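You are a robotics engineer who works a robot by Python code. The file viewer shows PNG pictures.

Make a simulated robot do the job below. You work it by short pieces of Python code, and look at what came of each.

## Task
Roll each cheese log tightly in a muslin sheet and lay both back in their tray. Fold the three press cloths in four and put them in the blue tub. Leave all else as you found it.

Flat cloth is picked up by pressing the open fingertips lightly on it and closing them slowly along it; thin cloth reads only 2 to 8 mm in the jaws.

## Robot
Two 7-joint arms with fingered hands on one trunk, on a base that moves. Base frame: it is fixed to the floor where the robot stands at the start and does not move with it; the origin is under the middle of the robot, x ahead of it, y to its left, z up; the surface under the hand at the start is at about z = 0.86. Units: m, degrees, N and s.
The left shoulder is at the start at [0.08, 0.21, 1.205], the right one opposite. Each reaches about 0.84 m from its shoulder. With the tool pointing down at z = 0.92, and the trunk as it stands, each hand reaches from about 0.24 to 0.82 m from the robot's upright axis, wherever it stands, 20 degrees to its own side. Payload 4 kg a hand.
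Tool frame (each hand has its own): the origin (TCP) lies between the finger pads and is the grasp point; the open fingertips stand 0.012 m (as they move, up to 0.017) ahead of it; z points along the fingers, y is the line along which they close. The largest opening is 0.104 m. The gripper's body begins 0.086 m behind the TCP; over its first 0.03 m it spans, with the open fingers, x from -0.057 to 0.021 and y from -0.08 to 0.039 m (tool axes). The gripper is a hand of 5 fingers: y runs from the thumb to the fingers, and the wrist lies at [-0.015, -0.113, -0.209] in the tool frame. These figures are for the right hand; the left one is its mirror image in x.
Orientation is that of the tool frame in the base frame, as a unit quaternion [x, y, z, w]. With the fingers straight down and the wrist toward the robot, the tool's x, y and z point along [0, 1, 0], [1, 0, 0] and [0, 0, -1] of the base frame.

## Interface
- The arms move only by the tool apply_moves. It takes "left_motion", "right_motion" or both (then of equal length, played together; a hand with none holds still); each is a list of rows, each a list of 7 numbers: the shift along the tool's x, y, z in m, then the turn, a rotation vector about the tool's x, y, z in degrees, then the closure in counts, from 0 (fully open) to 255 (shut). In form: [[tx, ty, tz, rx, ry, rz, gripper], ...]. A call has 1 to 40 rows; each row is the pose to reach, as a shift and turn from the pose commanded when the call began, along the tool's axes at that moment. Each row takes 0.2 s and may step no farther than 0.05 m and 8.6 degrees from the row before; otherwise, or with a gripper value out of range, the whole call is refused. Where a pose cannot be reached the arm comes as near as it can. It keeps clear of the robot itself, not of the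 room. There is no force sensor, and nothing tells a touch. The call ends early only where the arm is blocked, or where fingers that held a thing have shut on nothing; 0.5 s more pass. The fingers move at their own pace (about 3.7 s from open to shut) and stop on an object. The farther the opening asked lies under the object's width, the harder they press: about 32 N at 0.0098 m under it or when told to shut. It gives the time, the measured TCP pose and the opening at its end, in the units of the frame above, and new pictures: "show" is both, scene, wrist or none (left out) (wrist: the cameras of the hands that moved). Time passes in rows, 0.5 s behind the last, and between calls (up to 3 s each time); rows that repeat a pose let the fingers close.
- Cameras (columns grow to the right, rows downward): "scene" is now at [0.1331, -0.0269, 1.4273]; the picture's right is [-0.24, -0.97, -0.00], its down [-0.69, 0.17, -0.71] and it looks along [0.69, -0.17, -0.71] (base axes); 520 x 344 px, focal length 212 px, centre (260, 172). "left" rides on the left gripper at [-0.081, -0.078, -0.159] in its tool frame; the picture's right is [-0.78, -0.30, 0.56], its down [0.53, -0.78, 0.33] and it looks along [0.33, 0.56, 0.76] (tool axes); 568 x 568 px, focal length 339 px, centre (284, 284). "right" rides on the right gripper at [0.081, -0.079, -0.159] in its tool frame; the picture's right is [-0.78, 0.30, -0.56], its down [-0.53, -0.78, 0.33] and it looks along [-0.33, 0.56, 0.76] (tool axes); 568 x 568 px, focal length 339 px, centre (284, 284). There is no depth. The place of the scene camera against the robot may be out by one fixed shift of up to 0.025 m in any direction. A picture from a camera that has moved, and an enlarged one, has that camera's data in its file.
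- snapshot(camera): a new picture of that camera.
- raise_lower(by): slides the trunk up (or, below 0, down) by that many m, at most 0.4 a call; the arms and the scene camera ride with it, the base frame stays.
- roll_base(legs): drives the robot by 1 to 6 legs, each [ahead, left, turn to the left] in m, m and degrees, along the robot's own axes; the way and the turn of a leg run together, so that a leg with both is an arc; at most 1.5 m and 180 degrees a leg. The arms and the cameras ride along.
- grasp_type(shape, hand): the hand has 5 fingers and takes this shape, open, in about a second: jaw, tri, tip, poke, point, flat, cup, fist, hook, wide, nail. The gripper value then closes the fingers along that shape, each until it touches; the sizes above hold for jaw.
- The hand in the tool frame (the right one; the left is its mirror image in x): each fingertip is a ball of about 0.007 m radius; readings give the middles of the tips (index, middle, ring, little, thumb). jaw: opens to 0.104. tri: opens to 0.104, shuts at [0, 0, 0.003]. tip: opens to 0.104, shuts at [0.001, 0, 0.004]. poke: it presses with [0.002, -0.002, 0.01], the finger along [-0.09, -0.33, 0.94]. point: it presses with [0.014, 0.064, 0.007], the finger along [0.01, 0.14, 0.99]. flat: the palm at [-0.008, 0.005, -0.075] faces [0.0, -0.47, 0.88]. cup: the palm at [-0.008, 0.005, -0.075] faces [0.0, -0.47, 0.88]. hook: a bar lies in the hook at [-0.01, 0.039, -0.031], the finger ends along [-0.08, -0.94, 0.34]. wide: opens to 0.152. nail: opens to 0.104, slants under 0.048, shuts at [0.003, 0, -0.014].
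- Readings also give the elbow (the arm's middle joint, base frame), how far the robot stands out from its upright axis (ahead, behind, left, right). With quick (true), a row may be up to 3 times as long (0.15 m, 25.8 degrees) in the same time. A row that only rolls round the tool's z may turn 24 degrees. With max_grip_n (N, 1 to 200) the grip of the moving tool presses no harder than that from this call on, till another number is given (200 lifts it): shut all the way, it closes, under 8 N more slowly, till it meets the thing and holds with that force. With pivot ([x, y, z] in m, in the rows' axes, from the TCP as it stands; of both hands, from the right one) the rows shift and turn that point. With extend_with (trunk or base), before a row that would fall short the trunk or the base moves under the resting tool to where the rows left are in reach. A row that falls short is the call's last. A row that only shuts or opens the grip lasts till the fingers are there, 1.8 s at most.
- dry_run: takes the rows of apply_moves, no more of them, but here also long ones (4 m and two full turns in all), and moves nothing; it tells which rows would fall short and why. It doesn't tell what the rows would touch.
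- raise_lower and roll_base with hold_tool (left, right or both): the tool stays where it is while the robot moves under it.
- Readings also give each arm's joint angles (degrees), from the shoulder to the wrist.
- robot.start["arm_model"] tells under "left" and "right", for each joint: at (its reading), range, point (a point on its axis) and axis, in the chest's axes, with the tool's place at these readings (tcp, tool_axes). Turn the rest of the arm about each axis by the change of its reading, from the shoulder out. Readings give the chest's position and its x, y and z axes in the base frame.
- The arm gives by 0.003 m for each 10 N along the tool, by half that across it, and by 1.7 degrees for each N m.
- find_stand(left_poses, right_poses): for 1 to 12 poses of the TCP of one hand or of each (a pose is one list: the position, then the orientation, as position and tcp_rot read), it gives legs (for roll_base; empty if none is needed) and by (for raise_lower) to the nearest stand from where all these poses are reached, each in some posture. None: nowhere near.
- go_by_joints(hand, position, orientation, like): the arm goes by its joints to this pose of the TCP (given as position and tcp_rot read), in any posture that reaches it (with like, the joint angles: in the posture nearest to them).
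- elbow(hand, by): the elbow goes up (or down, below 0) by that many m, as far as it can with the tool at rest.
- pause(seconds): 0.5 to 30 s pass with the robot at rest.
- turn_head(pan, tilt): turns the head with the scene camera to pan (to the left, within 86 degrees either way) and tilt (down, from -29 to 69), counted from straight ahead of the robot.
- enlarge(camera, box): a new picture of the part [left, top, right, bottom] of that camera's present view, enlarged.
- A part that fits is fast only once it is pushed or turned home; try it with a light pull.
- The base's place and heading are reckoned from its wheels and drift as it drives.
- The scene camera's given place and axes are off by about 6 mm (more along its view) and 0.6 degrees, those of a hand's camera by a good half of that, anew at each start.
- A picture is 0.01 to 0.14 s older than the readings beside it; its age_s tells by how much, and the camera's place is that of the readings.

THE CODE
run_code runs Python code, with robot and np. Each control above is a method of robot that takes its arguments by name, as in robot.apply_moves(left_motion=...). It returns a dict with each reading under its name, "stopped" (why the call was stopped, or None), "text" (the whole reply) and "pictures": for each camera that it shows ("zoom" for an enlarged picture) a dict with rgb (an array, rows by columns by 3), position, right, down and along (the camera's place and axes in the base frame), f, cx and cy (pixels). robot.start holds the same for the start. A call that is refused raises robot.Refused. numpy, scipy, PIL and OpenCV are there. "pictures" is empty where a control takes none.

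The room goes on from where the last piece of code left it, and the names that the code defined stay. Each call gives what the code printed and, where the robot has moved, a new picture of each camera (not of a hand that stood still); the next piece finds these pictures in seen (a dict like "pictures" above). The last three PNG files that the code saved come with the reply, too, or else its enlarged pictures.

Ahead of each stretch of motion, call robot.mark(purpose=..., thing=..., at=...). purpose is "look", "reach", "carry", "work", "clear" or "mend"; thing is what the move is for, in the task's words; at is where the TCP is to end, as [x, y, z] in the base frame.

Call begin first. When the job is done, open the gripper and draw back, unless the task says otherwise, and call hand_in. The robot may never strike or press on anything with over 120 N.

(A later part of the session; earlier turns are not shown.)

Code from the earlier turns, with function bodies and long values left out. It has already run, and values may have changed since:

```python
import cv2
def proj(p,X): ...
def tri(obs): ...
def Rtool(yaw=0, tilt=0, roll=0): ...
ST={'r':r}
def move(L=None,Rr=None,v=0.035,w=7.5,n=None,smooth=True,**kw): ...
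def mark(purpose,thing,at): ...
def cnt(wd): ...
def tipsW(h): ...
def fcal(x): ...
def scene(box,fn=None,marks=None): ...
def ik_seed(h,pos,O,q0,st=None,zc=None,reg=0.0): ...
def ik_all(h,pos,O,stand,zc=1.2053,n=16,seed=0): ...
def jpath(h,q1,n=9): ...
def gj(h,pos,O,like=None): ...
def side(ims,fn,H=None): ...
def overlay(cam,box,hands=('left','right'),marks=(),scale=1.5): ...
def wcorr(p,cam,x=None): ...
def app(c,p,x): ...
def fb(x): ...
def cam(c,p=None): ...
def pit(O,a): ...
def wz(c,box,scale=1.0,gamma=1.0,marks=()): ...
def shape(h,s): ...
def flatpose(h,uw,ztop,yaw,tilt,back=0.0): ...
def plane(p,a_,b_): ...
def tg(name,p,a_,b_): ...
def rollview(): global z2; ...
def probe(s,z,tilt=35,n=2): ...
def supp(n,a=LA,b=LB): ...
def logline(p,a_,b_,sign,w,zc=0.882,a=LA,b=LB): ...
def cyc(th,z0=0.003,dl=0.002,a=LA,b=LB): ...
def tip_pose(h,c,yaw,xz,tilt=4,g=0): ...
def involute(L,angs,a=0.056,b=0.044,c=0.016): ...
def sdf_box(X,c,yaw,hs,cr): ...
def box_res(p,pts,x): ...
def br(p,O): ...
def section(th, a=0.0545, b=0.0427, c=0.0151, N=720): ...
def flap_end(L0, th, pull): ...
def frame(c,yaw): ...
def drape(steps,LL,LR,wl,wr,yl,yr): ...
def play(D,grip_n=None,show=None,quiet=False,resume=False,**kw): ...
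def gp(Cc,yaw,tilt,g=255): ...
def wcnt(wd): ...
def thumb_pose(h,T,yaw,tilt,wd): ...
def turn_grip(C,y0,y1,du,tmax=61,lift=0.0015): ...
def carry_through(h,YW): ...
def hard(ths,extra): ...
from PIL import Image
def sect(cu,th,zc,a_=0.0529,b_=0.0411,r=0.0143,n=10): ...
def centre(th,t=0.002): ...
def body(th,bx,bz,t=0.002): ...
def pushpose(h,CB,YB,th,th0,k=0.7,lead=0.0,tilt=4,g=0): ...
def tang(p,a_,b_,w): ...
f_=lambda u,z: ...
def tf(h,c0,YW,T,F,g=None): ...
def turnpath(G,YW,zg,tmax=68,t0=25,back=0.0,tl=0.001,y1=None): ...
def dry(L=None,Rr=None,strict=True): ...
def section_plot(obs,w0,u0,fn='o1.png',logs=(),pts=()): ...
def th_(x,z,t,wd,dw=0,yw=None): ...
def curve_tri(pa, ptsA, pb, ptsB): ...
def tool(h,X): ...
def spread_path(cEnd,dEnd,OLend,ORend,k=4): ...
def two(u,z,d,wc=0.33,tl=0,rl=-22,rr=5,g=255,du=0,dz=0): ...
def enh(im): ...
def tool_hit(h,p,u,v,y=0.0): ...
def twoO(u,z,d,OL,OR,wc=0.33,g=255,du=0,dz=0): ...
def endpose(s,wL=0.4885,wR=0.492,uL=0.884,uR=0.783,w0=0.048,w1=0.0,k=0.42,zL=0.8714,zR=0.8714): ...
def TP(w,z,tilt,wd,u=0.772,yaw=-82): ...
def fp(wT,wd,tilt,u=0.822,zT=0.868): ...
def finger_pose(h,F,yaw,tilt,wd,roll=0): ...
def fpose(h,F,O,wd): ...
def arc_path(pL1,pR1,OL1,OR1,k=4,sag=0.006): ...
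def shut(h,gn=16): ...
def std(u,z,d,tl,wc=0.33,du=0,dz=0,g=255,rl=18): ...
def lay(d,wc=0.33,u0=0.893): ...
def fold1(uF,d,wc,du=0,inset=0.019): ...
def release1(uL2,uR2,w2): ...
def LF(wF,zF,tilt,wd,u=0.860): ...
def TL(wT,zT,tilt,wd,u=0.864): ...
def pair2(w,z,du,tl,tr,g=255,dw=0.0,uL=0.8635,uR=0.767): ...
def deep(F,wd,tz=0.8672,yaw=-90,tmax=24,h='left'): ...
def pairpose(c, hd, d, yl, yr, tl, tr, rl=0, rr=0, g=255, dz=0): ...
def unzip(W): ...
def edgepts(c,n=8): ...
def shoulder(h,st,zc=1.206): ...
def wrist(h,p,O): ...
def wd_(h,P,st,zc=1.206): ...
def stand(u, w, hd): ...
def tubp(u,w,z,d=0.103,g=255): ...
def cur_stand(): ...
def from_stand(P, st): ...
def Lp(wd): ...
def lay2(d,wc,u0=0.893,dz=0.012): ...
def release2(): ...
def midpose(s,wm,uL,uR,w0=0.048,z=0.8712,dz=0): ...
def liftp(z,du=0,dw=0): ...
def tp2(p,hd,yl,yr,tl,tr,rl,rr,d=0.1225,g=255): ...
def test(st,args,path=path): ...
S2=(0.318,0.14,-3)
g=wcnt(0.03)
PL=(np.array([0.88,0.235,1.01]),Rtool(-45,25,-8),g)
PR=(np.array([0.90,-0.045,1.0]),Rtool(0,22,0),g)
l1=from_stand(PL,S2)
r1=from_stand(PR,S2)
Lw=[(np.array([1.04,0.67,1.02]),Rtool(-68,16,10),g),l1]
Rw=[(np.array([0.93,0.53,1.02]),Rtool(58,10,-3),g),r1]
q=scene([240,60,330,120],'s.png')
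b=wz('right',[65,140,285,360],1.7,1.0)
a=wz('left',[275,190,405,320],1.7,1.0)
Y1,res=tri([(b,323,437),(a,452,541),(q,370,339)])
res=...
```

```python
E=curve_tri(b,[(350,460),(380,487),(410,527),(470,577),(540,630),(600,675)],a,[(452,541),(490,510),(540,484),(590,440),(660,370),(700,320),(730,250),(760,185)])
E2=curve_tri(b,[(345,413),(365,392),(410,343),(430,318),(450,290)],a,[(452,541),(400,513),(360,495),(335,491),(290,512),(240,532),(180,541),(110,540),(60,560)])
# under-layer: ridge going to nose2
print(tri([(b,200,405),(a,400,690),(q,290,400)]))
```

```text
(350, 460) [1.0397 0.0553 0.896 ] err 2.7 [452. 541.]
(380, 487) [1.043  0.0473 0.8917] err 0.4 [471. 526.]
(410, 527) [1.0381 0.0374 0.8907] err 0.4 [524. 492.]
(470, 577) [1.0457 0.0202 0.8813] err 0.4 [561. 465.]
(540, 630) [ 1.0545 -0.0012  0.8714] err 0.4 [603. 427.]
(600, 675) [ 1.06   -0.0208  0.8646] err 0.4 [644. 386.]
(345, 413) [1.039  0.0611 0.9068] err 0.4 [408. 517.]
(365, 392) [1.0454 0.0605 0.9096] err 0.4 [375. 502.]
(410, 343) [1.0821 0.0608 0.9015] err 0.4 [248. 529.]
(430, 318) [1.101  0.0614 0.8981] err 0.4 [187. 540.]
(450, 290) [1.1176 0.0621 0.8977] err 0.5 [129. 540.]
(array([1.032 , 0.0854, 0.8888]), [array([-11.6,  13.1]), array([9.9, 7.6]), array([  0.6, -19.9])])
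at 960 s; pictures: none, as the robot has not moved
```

```python
E=curve_tri(q,[(390,341),(415,347),(450,362),(520,371),(600,376)],a,[(452,541),(490,510),(540,484),(590,440),(660,370),(700,320),(730,250),(760,185)])
def tips_at(h,P,O,wd):
    sx=-1 if h=='left' else 1
    T=[[sx*0.006,wd/2+0.007,0.004],[-sx*0.011,wd/2+0.007,0.004],[-sx*0.028,wd/2+0.008,0.0],[-sx*0.043,wd/2+0.008,-0.014],[0,-wd/2-0.007,0.003]]
    return [np.array(P)+O@np.array(t) for t in T]
def overlay(p,T,rad=0.007):
    im=p['rgb'].copy()
    for i,X in enumerate(T):
        uv=proj(p,X); zc=(X-np.array(p['position']))@np.array(p['along'])
        cv2.circle(im,(int(uv[0]),int(uv[1])),int(p['f']*rad/zc),(255,0,0) if i==4 else (0,0,255),2)
    return im
Og=Rtool(-15,38,0); Pg=np.array([1.0405,0.052,0.9035]); T=tips_at('right',Pg,Og,0.03); print(np.round(T,4))
side([overlay(b,T),overlay(a,T)],'w.png',800)
```

```text
(390, 341) [1.0399 0.055  0.8955] err 0.4 [452. 541.]
(415, 347) [1.0369 0.0477 0.8955] err 0.4 [487. 512.]
(450, 362) [1.0322 0.0373 0.8935] err 0.4 [543. 481.]
(520, 371) [1.0318 0.0158 0.8898] err 0.4 [616. 414.]
(600, 376) [ 1.0287 -0.0083  0.8897] err 0.6 [695. 326.]
[[1.0612 0.0527 0.9139]
 [1.0568 0.0363 0.9139]
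 [1.0508 0.0203 0.9177]
 [1.0386 0.008  0.9287]
 [1.0255 0.056  0.8876]]
at 960 s; pictures: w.png
```

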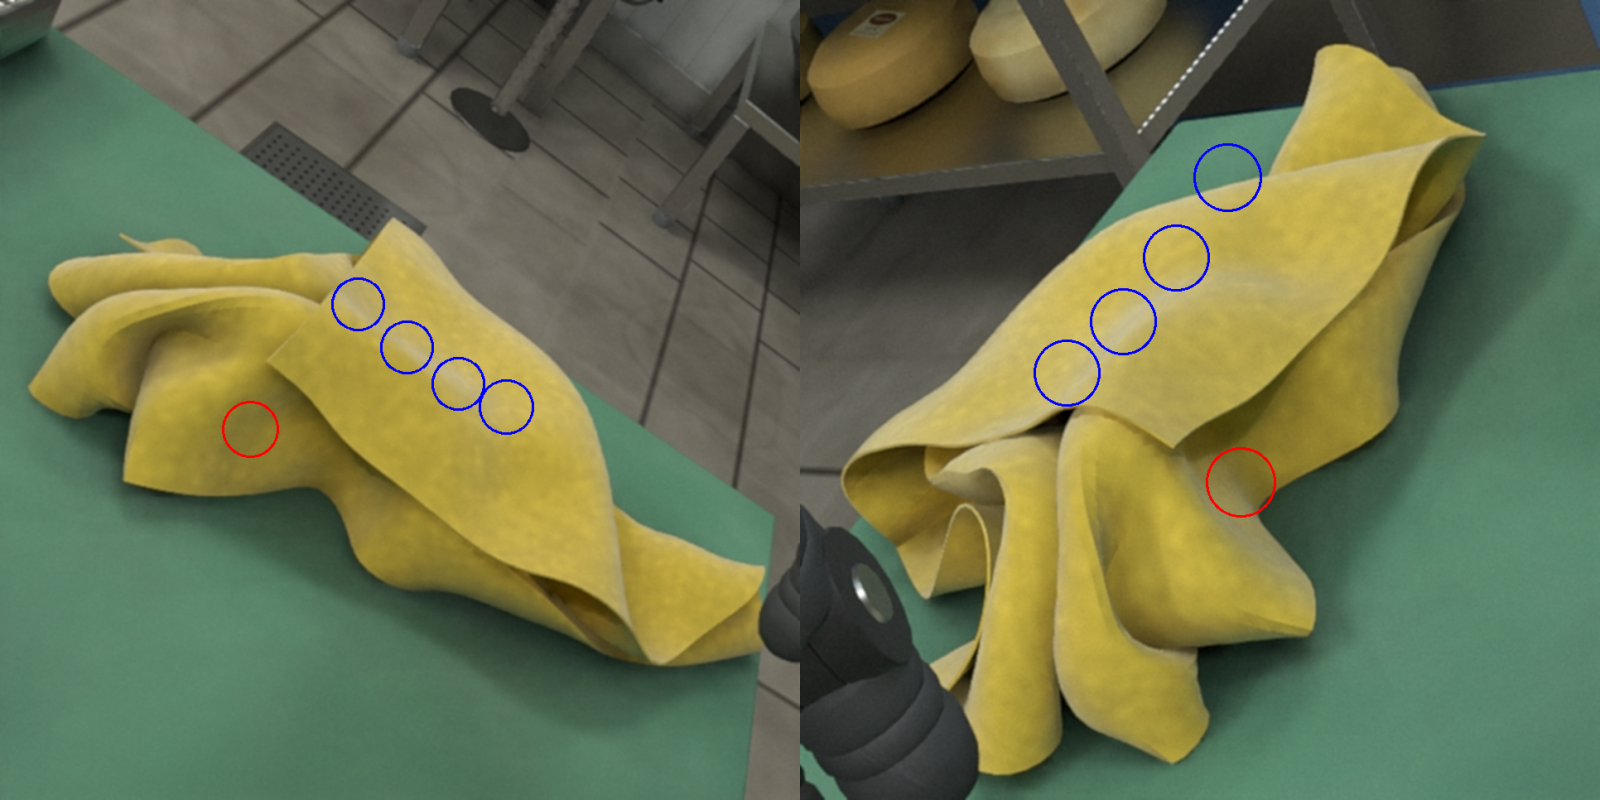

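```python
Og=Rtool(-18,48,0); wd=0.034
T0=np.array([1.036,0.0485,0.8845]); P0=T0-Og@[0,-(wd/2+0.007),0.003]
fw=np.array([np.cos(np.radians(-18)),np.sin(np.radians(-18)),0])
print(np.round(tips_at('left',P0,Og,wd),4))
g=wcnt(wd)
Lw=[(P0-0.075*fw+[0,0.02,0.045],Rtool(-26,40,-2),g),(P0-0.025*fw+[0,0,0.006],Og,g),(P0,Og,g)]
Rw=[(np.array([0.86,-0.09,1.015]),Rtool(0,17,16),wcnt(0.03)),(np.array([0.845,-0.105,1.02]),Rtool(0,15,23),wcnt(0.03)),(np.array([0.84,-0.11,1.02]),Rtool(0,15,25),wcnt(0.03))]
dry(Lw,Rw)
mark('reach','yellow press cloth, top corner',P0)
move(Lw,Rw,n=[6,3,3],grip_n=10)
print(np.round(tipsW('left'),4))
a=wz('left',[220,250,420,450],1.3,1.0); b=wz('right',[0,100,300,400],1.3)
side([a['rgb'],b['rgb']],'w.png')
```

```text
[[1.0654 0.0326 0.9195]
 [1.0707 0.0488 0.9195]
 [1.0737 0.0657 0.9229]
 [1.0685 0.0832 0.9323]
 [1.036  0.0485 0.8845]]
every row is in reach
t=963.4 stopped: None base [ 0.3118  0.1345 -2.6   ] chest z 1.204
  left [1.0498 0.0459 0.9051] ytr [-18.   48.   -0.1] err mm [0.7 1.7 0.8] w 0.0318 elbow [0.56 0.27 0.96] q [-24  39   0  47 -79  -8  80]
  right [ 0.8404 -0.1099  1.0199] ytr [-0.  15.  24.9] err mm [ 0.4  0.1 -0.1] w 0.0282 elbow [ 0.44 -0.32  1.03] q [ 71  57 -72 110  56 -60  37]
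[[1.0663 0.0344 0.9195]
 [1.0717 0.0503 0.92  ]
 [1.0746 0.0669 0.9219]
 [1.0712 0.0835 0.9329]
 [1.036  0.0504 0.8852]]
at 963 s; pictures: scene, right, left, w.png
```

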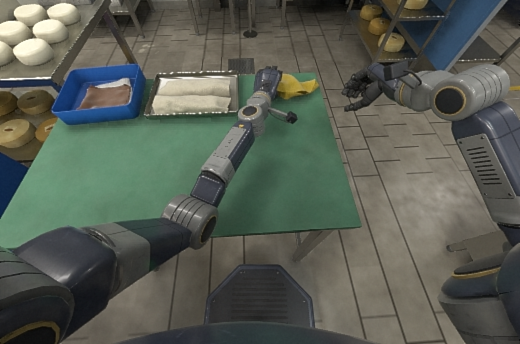

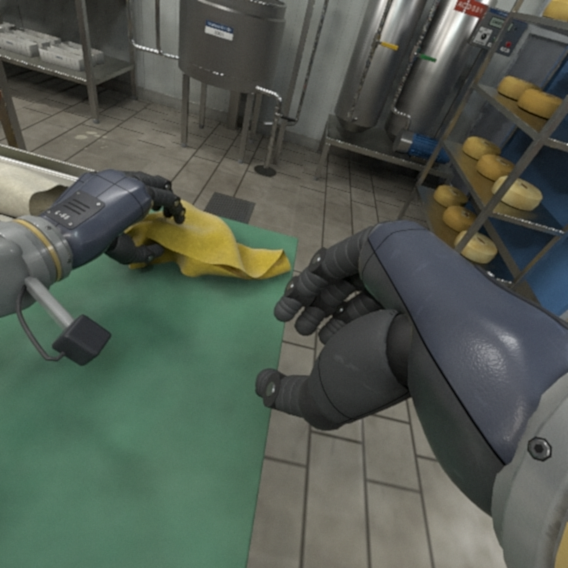

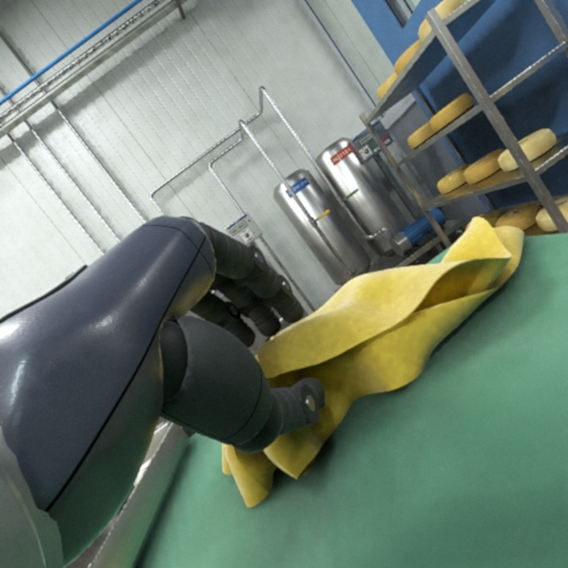

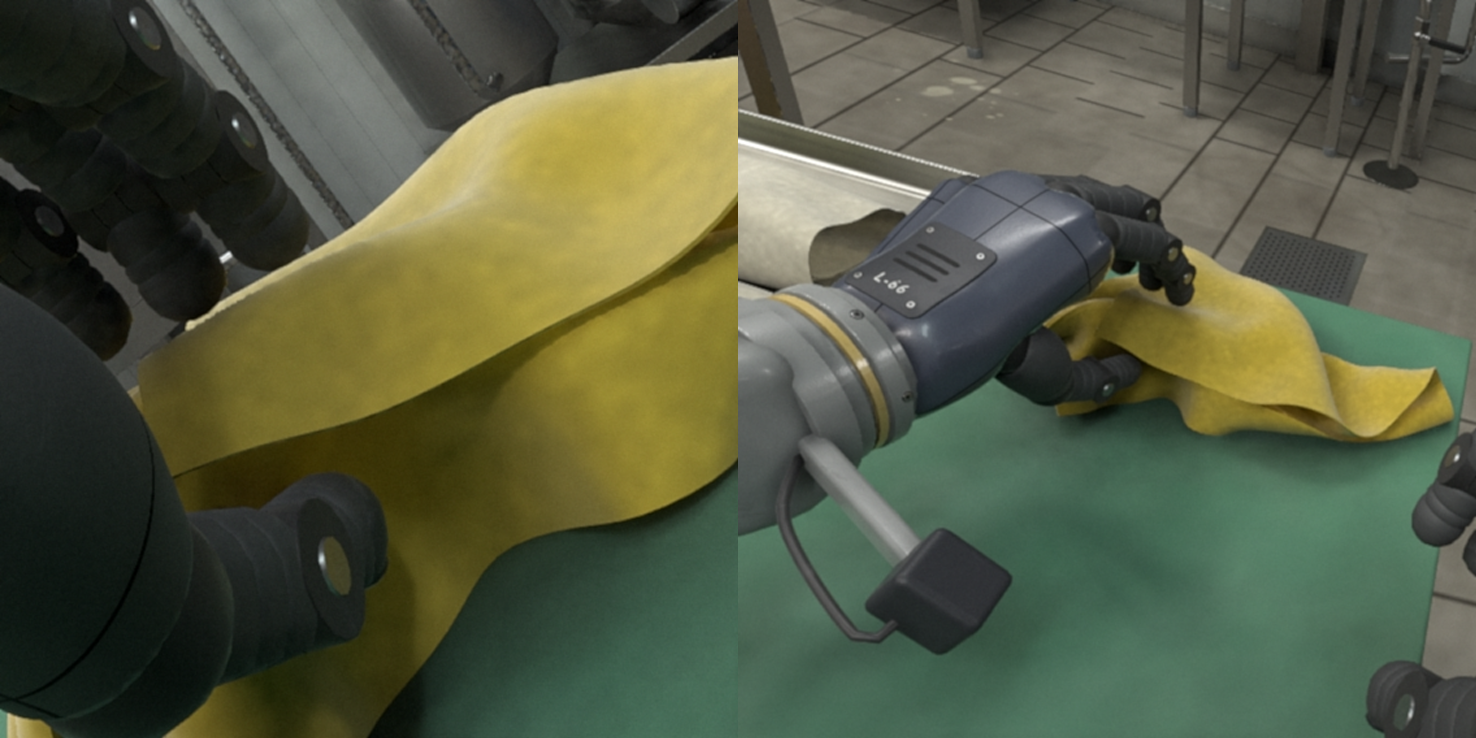

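```python
Pe=np.array([1.044,0.045,0.902])-Og@[0,0,0.003]
Pm=(P0+Pe)/2+[0.001,0,0.001]
move([(Pm,Og,wcnt(0.016)),(Pe,Og,255)],n=[3,4],grip_n=10,quiet=True)
shut('left',16)
a=wz('left',[220,250,420,450],1.3,0.8); b=wz('right',[90,150,230,290],1.3,0.8)
side([a['rgb'],b['rgb']],'w.png')
```

```text
width 0.0044 [[-0.0048, 0.0097, 0.0047], [0.0109, 0.0065, 0.0021], [0.028, 0.004, 0.0012], [0.0417, 0.0068, -0.0119], [0.0001, -0.0032, 0.0005]]
at 967 s; pictures: scene, left, w.png
```

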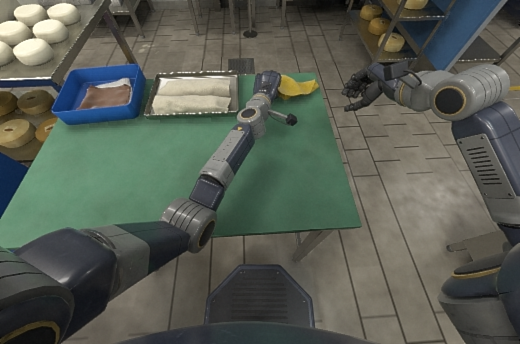

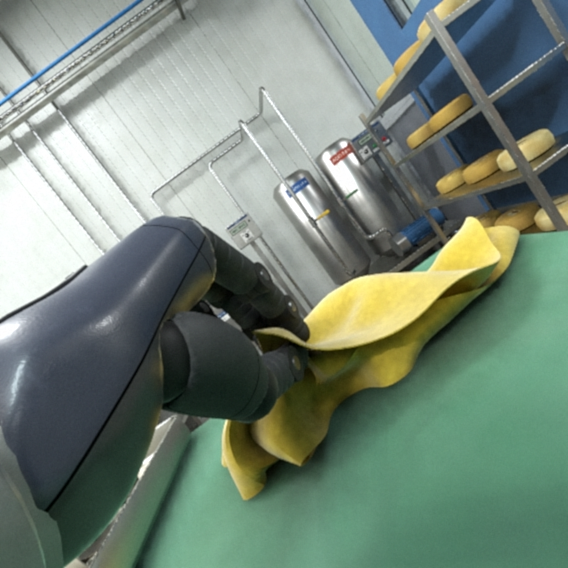

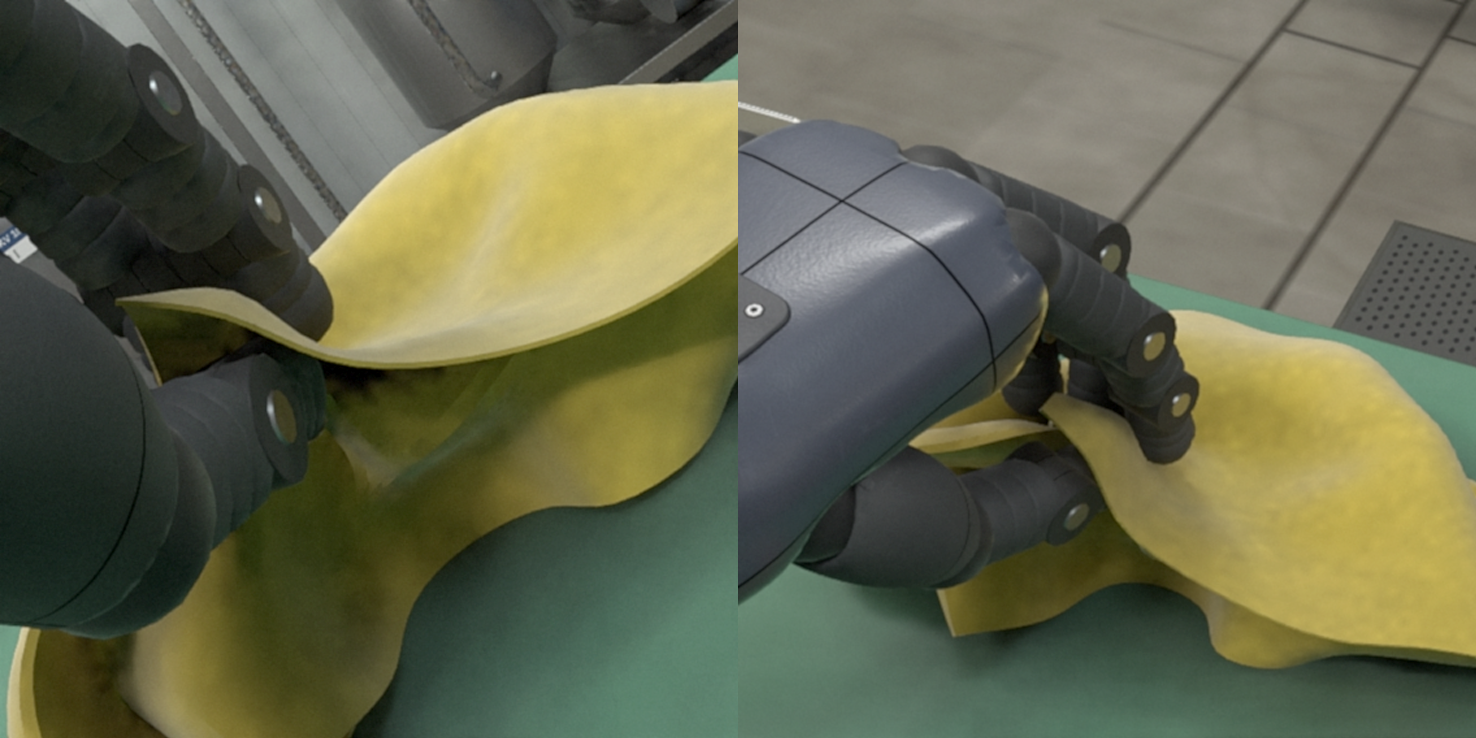

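```python
Lw=[(Pe+[-0.006,0,0.04],Rtool(-18,44,0),255)]
dry(Lw)
mark('carry','yellow press cloth, lift by its corner',Lw[-1][0])
move(Lw,n=[4],resume=True)
a=wz('left',[220,280,460,520],1.3,0.8); b=wz('right',[80,120,240,280],1.3,0.8)
side([a['rgb'],b['rgb']],'w.png')
```

```text
every row is in reach
t=969.1 stopped: None base [ 0.3118  0.1345 -2.6   ] chest z 1.204
  left [1.0366 0.0471 0.9442] ytr [-17.9  43.8   0.1] err mm [0.7 1.4 0.2] w 0.0039 elbow [0.58 0.3  0.96] q [-14  40 -19  59 -32 -22  44]
  right [ 0.8404 -0.1099  1.0198] ytr [-0.  15.  24.9] err mm [ 0.4  0.1 -0.2] w 0.0282 elbow [ 0.44 -0.32  1.03] q [ 71  57 -72 110  56 -60  37]
at 969 s; pictures: scene, left, w.png
```

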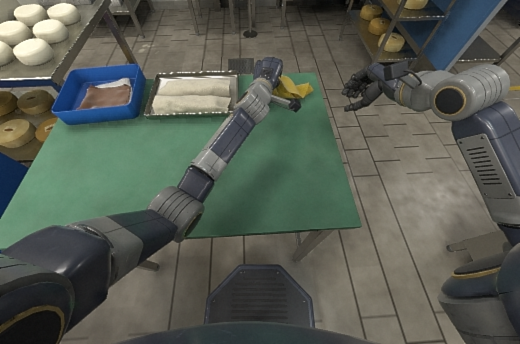

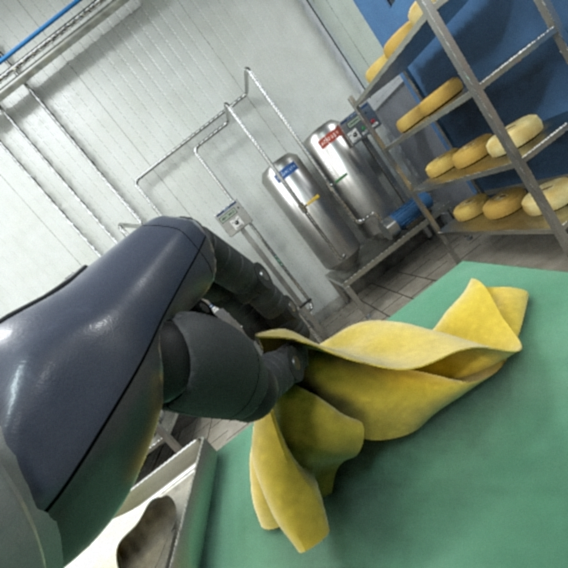

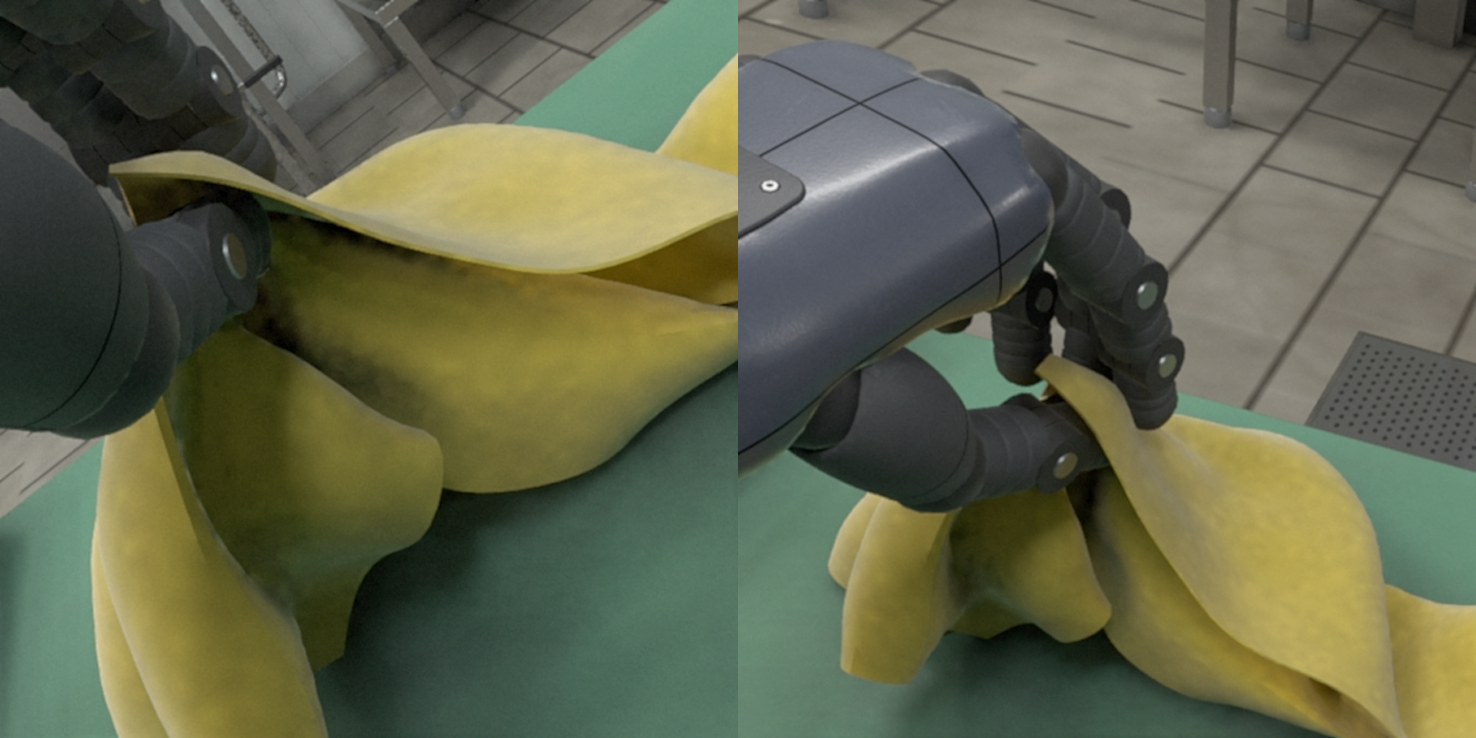

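```python
Tn=tipsW('left')[4]; print(np.round(Tn,4))
O2=Rtool(-18,47,0)
T1=np.array([1.038,0.048,0.917])
p_shut=T1-O2@[0,-0.004,0.001]
p_open=T1-O2@[0,-(0.016/2+0.007),0.002]
mark('mend','yellow press cloth, drop the extra fold',p_open)
move([(p_shut,O2,255),(p_open,O2,wcnt(0.016)),(p_open,O2,wcnt(0.016))],n=[3,4,2],resume=True)
a=wz('left',[220,280,460,520],1.3,0.7); b=wz('right',[80,140,240,300],1.3,0.7)
side([a['rgb'],b['rgb']],'w.png')
```

```text
[1.0348 0.0478 0.9416]
t=971.1 stopped: None base [ 0.3118  0.1345 -2.6   ] chest z 1.204
  left [1.0466 0.0457 0.9297] ytr [-18.   47.1  -0.1] err mm [0.3 0.4 0.4] w 0.0180 elbow [0.57 0.28 0.96] q [-19  40 -10  53 -50 -14  56]
  right [ 0.8403 -0.11    1.0199] ytr [-0.  15.  24.9] err mm [ 0.3 -0.  -0.1] w 0.0282 elbow [ 0.44 -0.32  1.03] q [ 71  57 -72 110  56 -60  37]
at 971 s; pictures: scene, left, w.png
```

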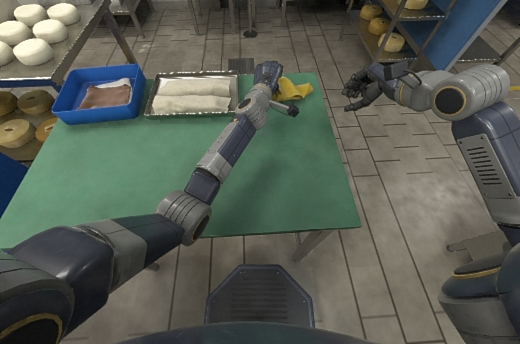

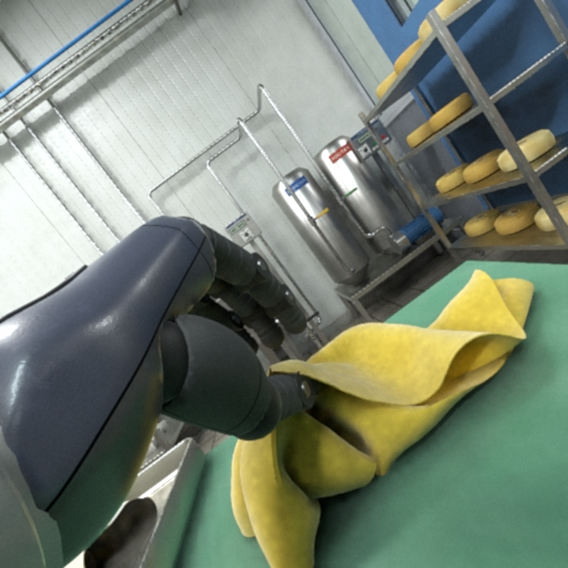

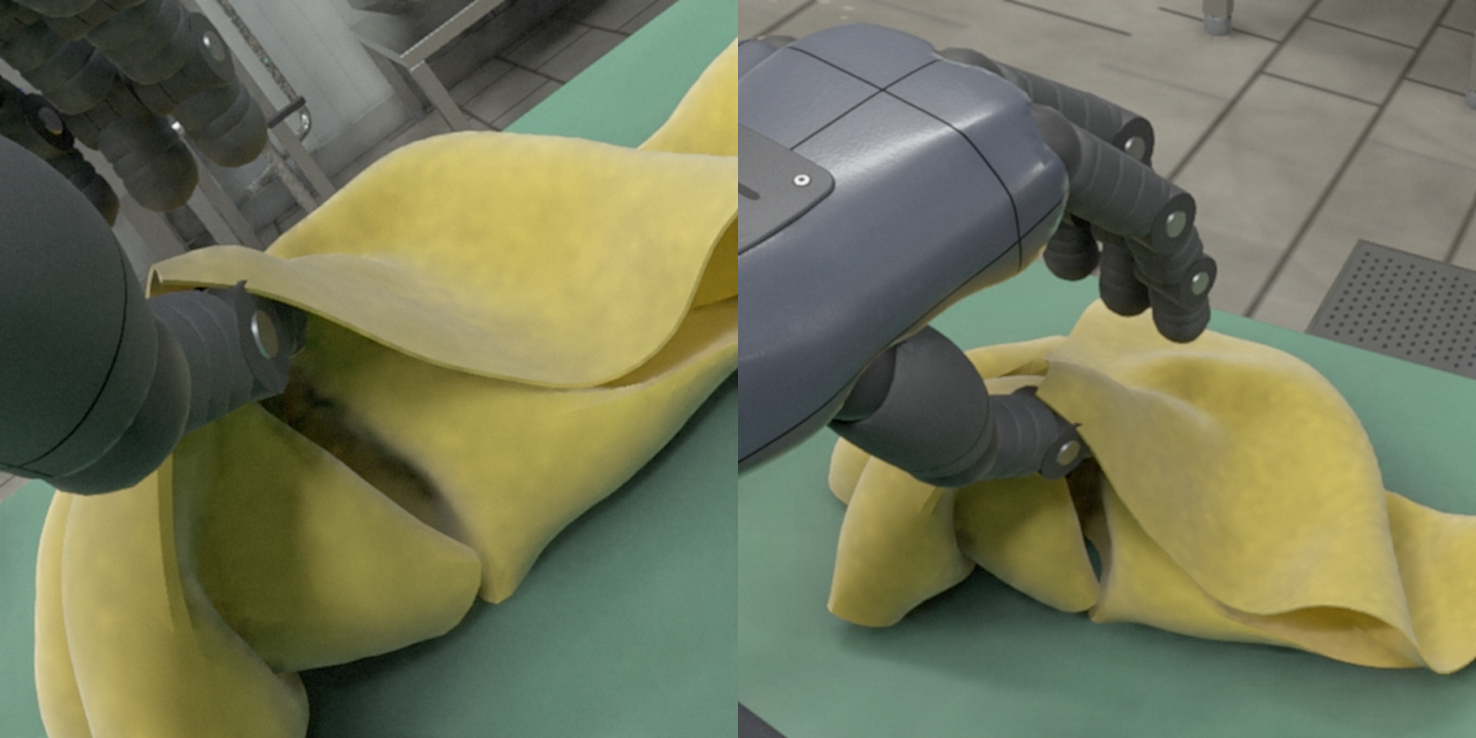

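```python
T2=np.array([1.039,0.048,0.930])
p_open2=T2-O2@[0,-(0.016/2+0.007),0.002]
move([(p_open2,O2,wcnt(0.016))],n=[3],quiet=True)
a=wz('left',[220,280,460,520],1.3,0.6); b=wz('right',[80,140,240,300],1.3,0.7)
side([a['rgb'],b['rgb']],'w.png')
```

```text
at 972 s; pictures: scene, left, w.png
```

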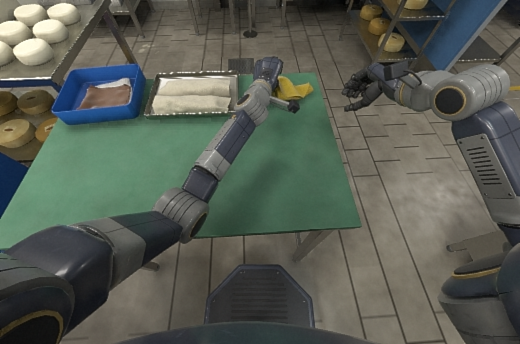

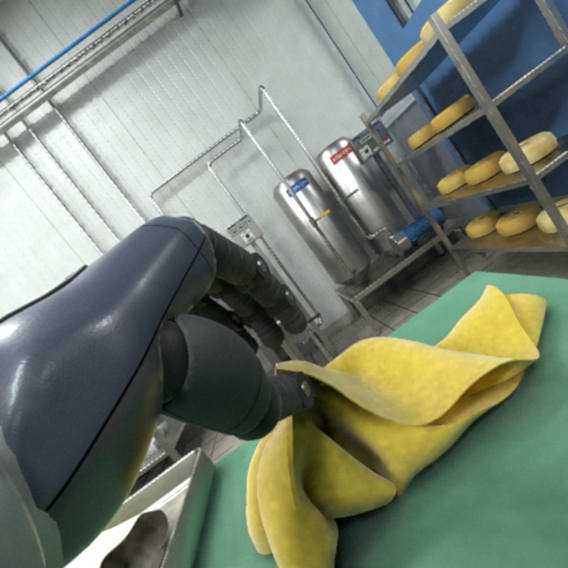

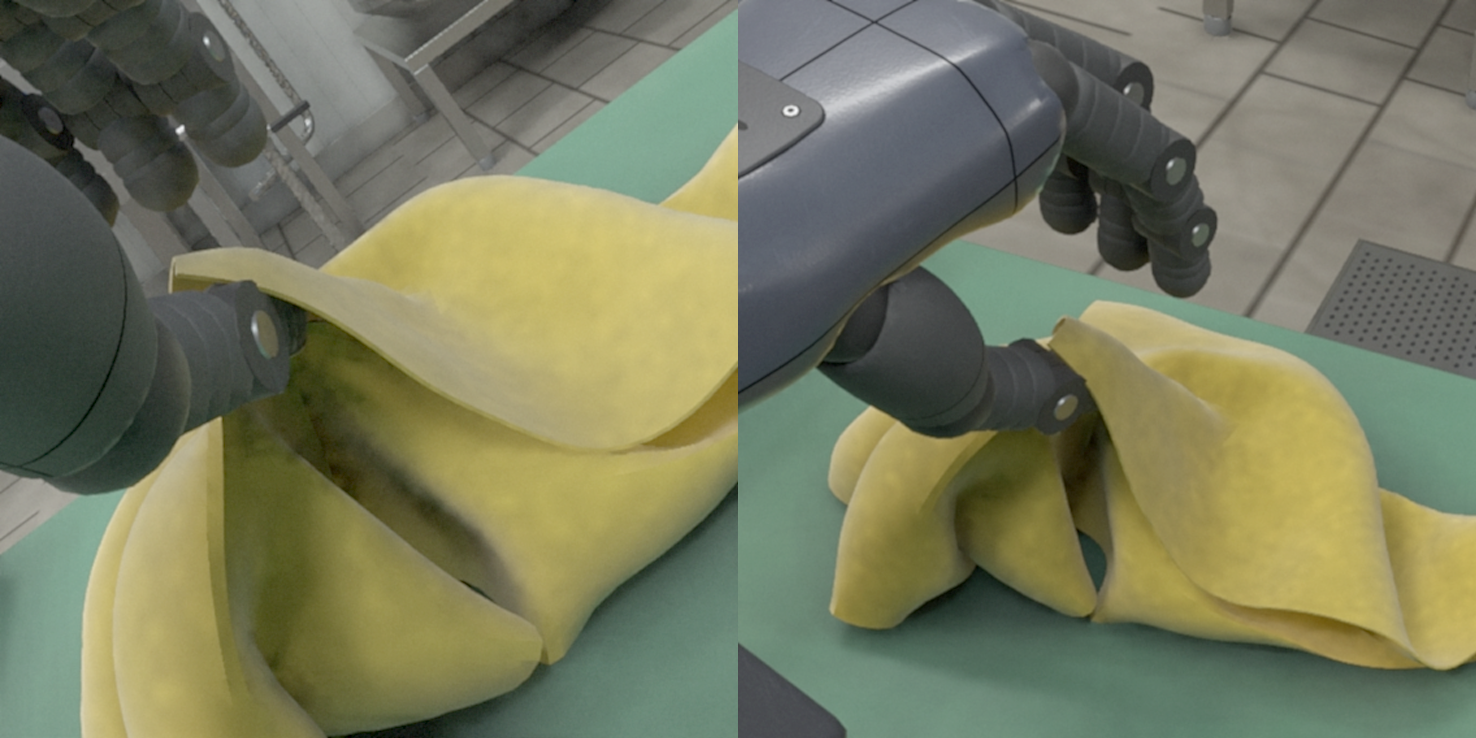

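```python
p_s2=T2+[0.001,0,0.002]-O2@[0,-0.004,0.001]
move([(p_s2,O2,255)],n=[4],grip_n=12,quiet=True)
shut('left',16)
Lw=[(p_s2+[-0.012,0.002,0.06],Rtool(-18,40,0),255)]
dry(Lw)
mark('carry','yellow press cloth, lift by its corner',Lw[-1][0])
move(Lw,n=[4],resume=True)
a=wz('left',[200,280,488,568],1.3,0.7); b=wz('right',[60,90,270,300],1.3,0.8)
side([a['rgb'],b['rgb']],'w.png')
```

```text
width 0.0 [[-0.0087, 0.0027, 0.0036], [0.011, 0.0007, 0.005], [0.0277, -0.0013, 0.0001], [0.0437, 0.0015, -0.0127], [-0.0002, -0.0051, 0.0044]]
every row is in reach
t=975.3 stopped: None base [ 0.3118  0.1345 -2.6   ] chest z 1.204
  left [1.0294 0.0498 0.9962] ytr [-18.   40.   -0.1] err mm [-0.5  0.4  0.6] w 0.0000 elbow [0.6  0.31 0.98] q [-11  44 -24  66 -15 -35  32]
  right [ 0.8404 -0.1099  1.0198] ytr [-0.  15.  24.9] err mm [ 0.4  0.1 -0.2] w 0.0282 elbow [ 0.44 -0.32  1.03] q [ 71  57 -72 110  56 -60  37]
at 976 s; pictures: scene, left, w.png
```

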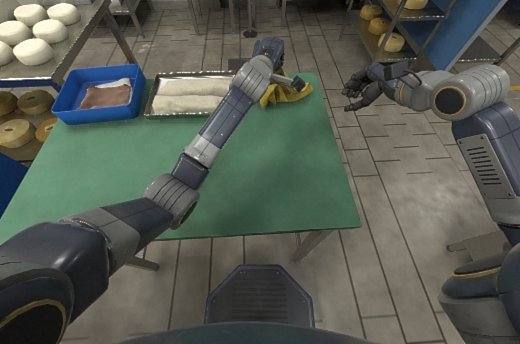

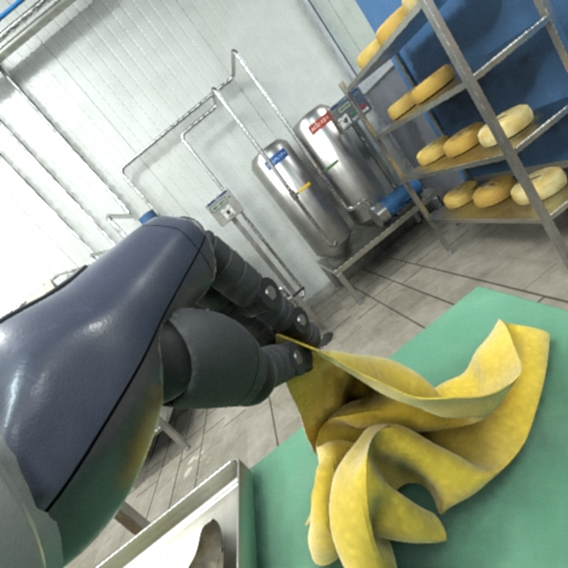

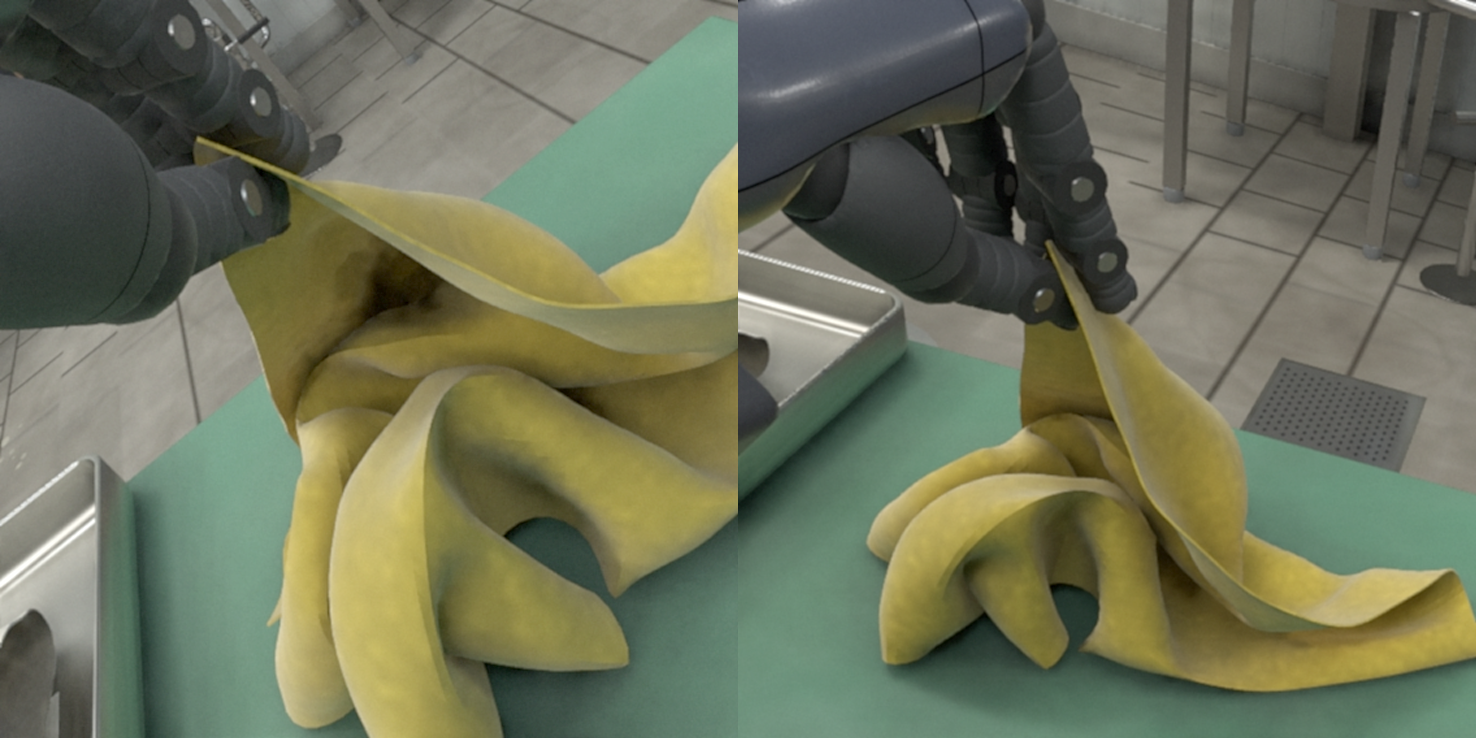

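```python
g=wcnt(0.028)
Lw=[(np.array([1.0,0.055,1.10]),Rtool(-20,34,3),255),(np.array([0.92,0.09,1.21]),Rtool(-24,27,10),255),(np.array([0.835,0.185,1.285]),Rtool(-28,22,18),255),(np.array([0.80,0.255,1.305]),Rtool(-30,20,22),255)]
Rw=[(np.array([0.81,-0.115,1.025]),Rtool(0,12,38),g),(np.array([0.775,-0.10,1.03]),Rtool(0,8,54),g),(np.array([0.765,-0.05,1.035]),Rtool(0,3,69),g),(np.array([0.765,0.02,1.04]),Rtool(0,0,78),g)]
dry(Lw,Rw)
mark('carry','yellow press cloth, hang it out by its corner',Lw[-1][0])
move(Lw,Rw,n=[4,5,5,5],resume=True)
ST['r']=robot.pause(seconds=3)
q=scene([100,0,380,230],'s.png')
b=wz('right',[0,0,568,568],1.5); Image.fromarray(b['rgb']).save('r.png')
```

```text
every row is in reach
t=980.1 stopped: None base [ 0.3118  0.1345 -2.6   ] chest z 1.202
  left [0.8005 0.2556 1.3056] ytr [-30.1  20.   22. ] err mm [0.5 0.6 0.6] w 0.0000 elbow [0.68 0.47 1.21] q [  26   95  -26  104   55 -114   11]
  right [0.7656 0.0209 1.0399] ytr [-1.2 -1.2 78.1] err mm [ 0.6  0.9 -0.1] w 0.0279 elbow [ 0.38 -0.22  0.94] q [ 82  30 -78 109  92 -56  28]
at 984 s; pictures: scene, right, left, s.png, r.png
```

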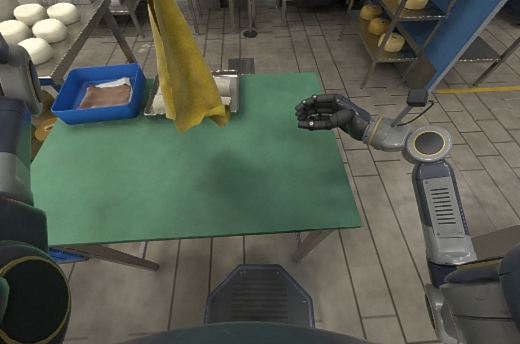

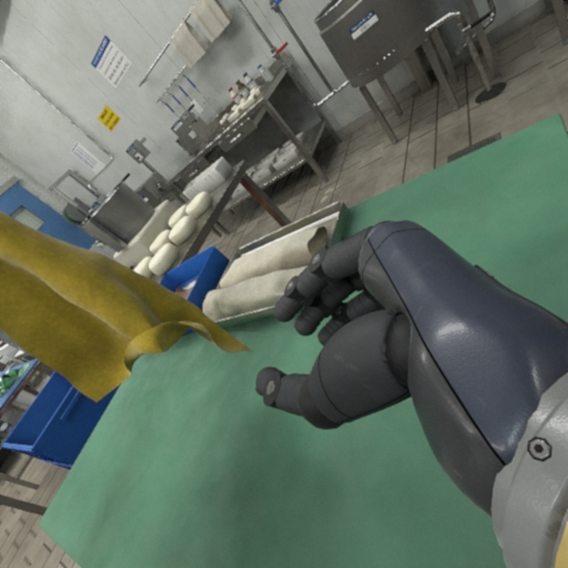

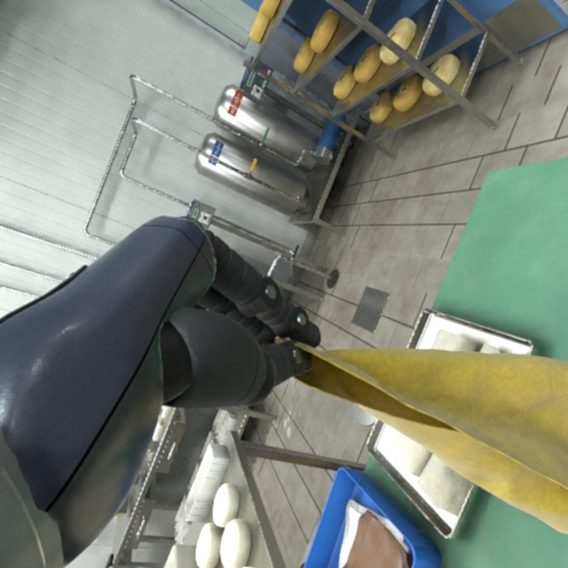

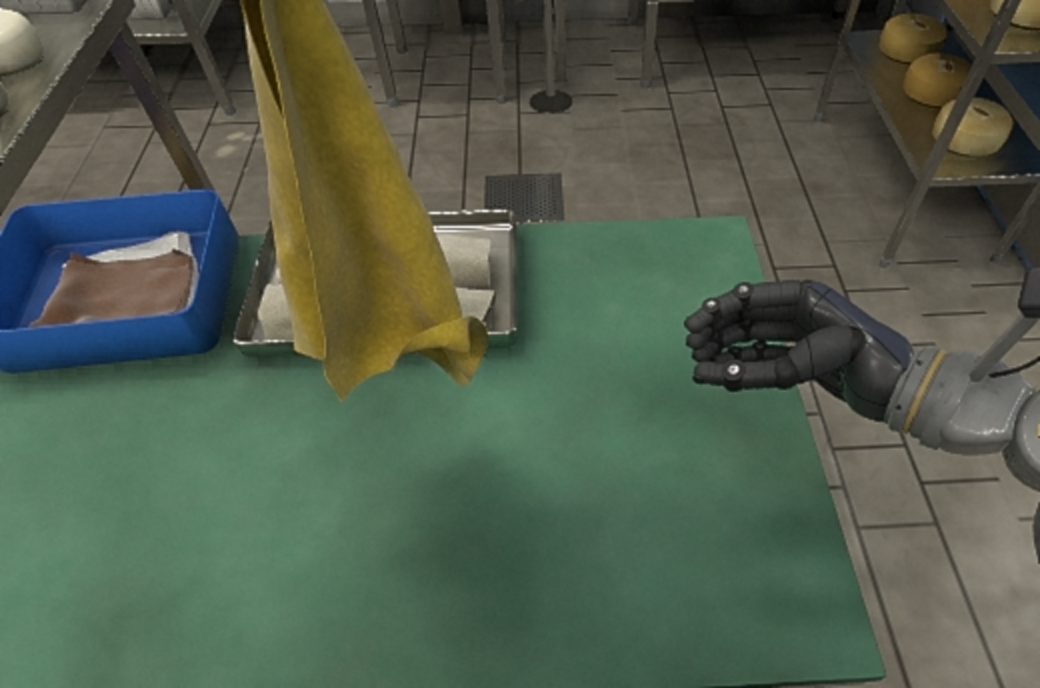

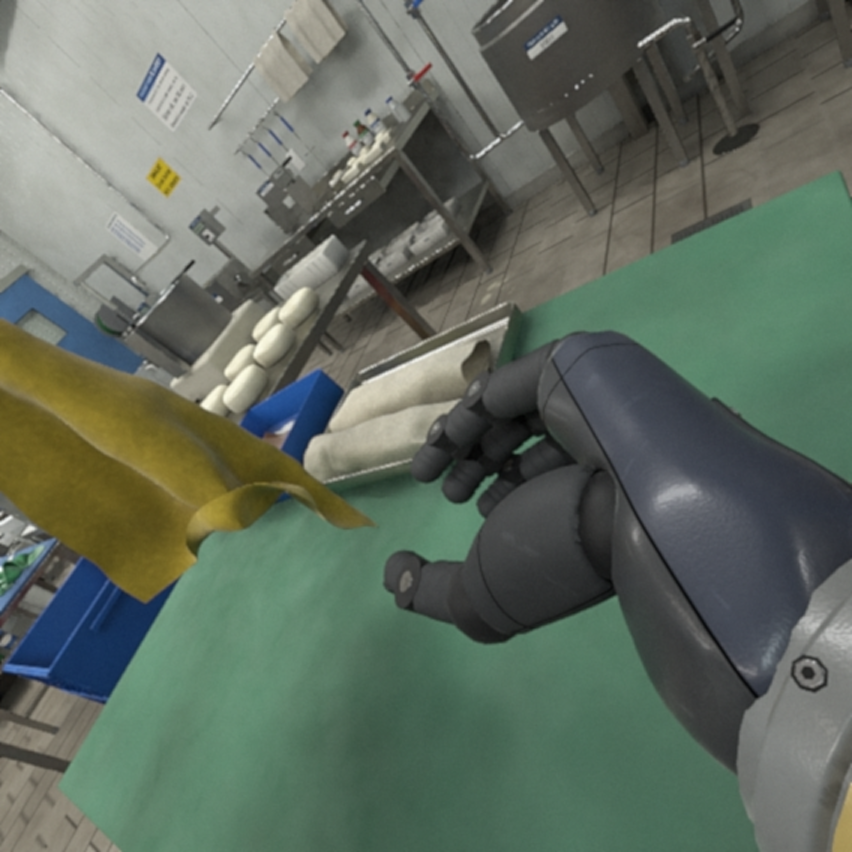

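```python
print([l for l in ST['r']['text'].split('\n') if 'allow' in l])
q=scene([140,55,250,145],'s.png')
b=wz('right',[0,200,260,460],1.6,0.8); Image.fromarray(b['rgb']).save('r.png')
a=wz('left',[280,280,568,568],1.3,0.8); Image.fromarray(a['rgb']).save('l.png')
```

```text
[]
at 984 s; pictures: s.png, r.png, l.png
```

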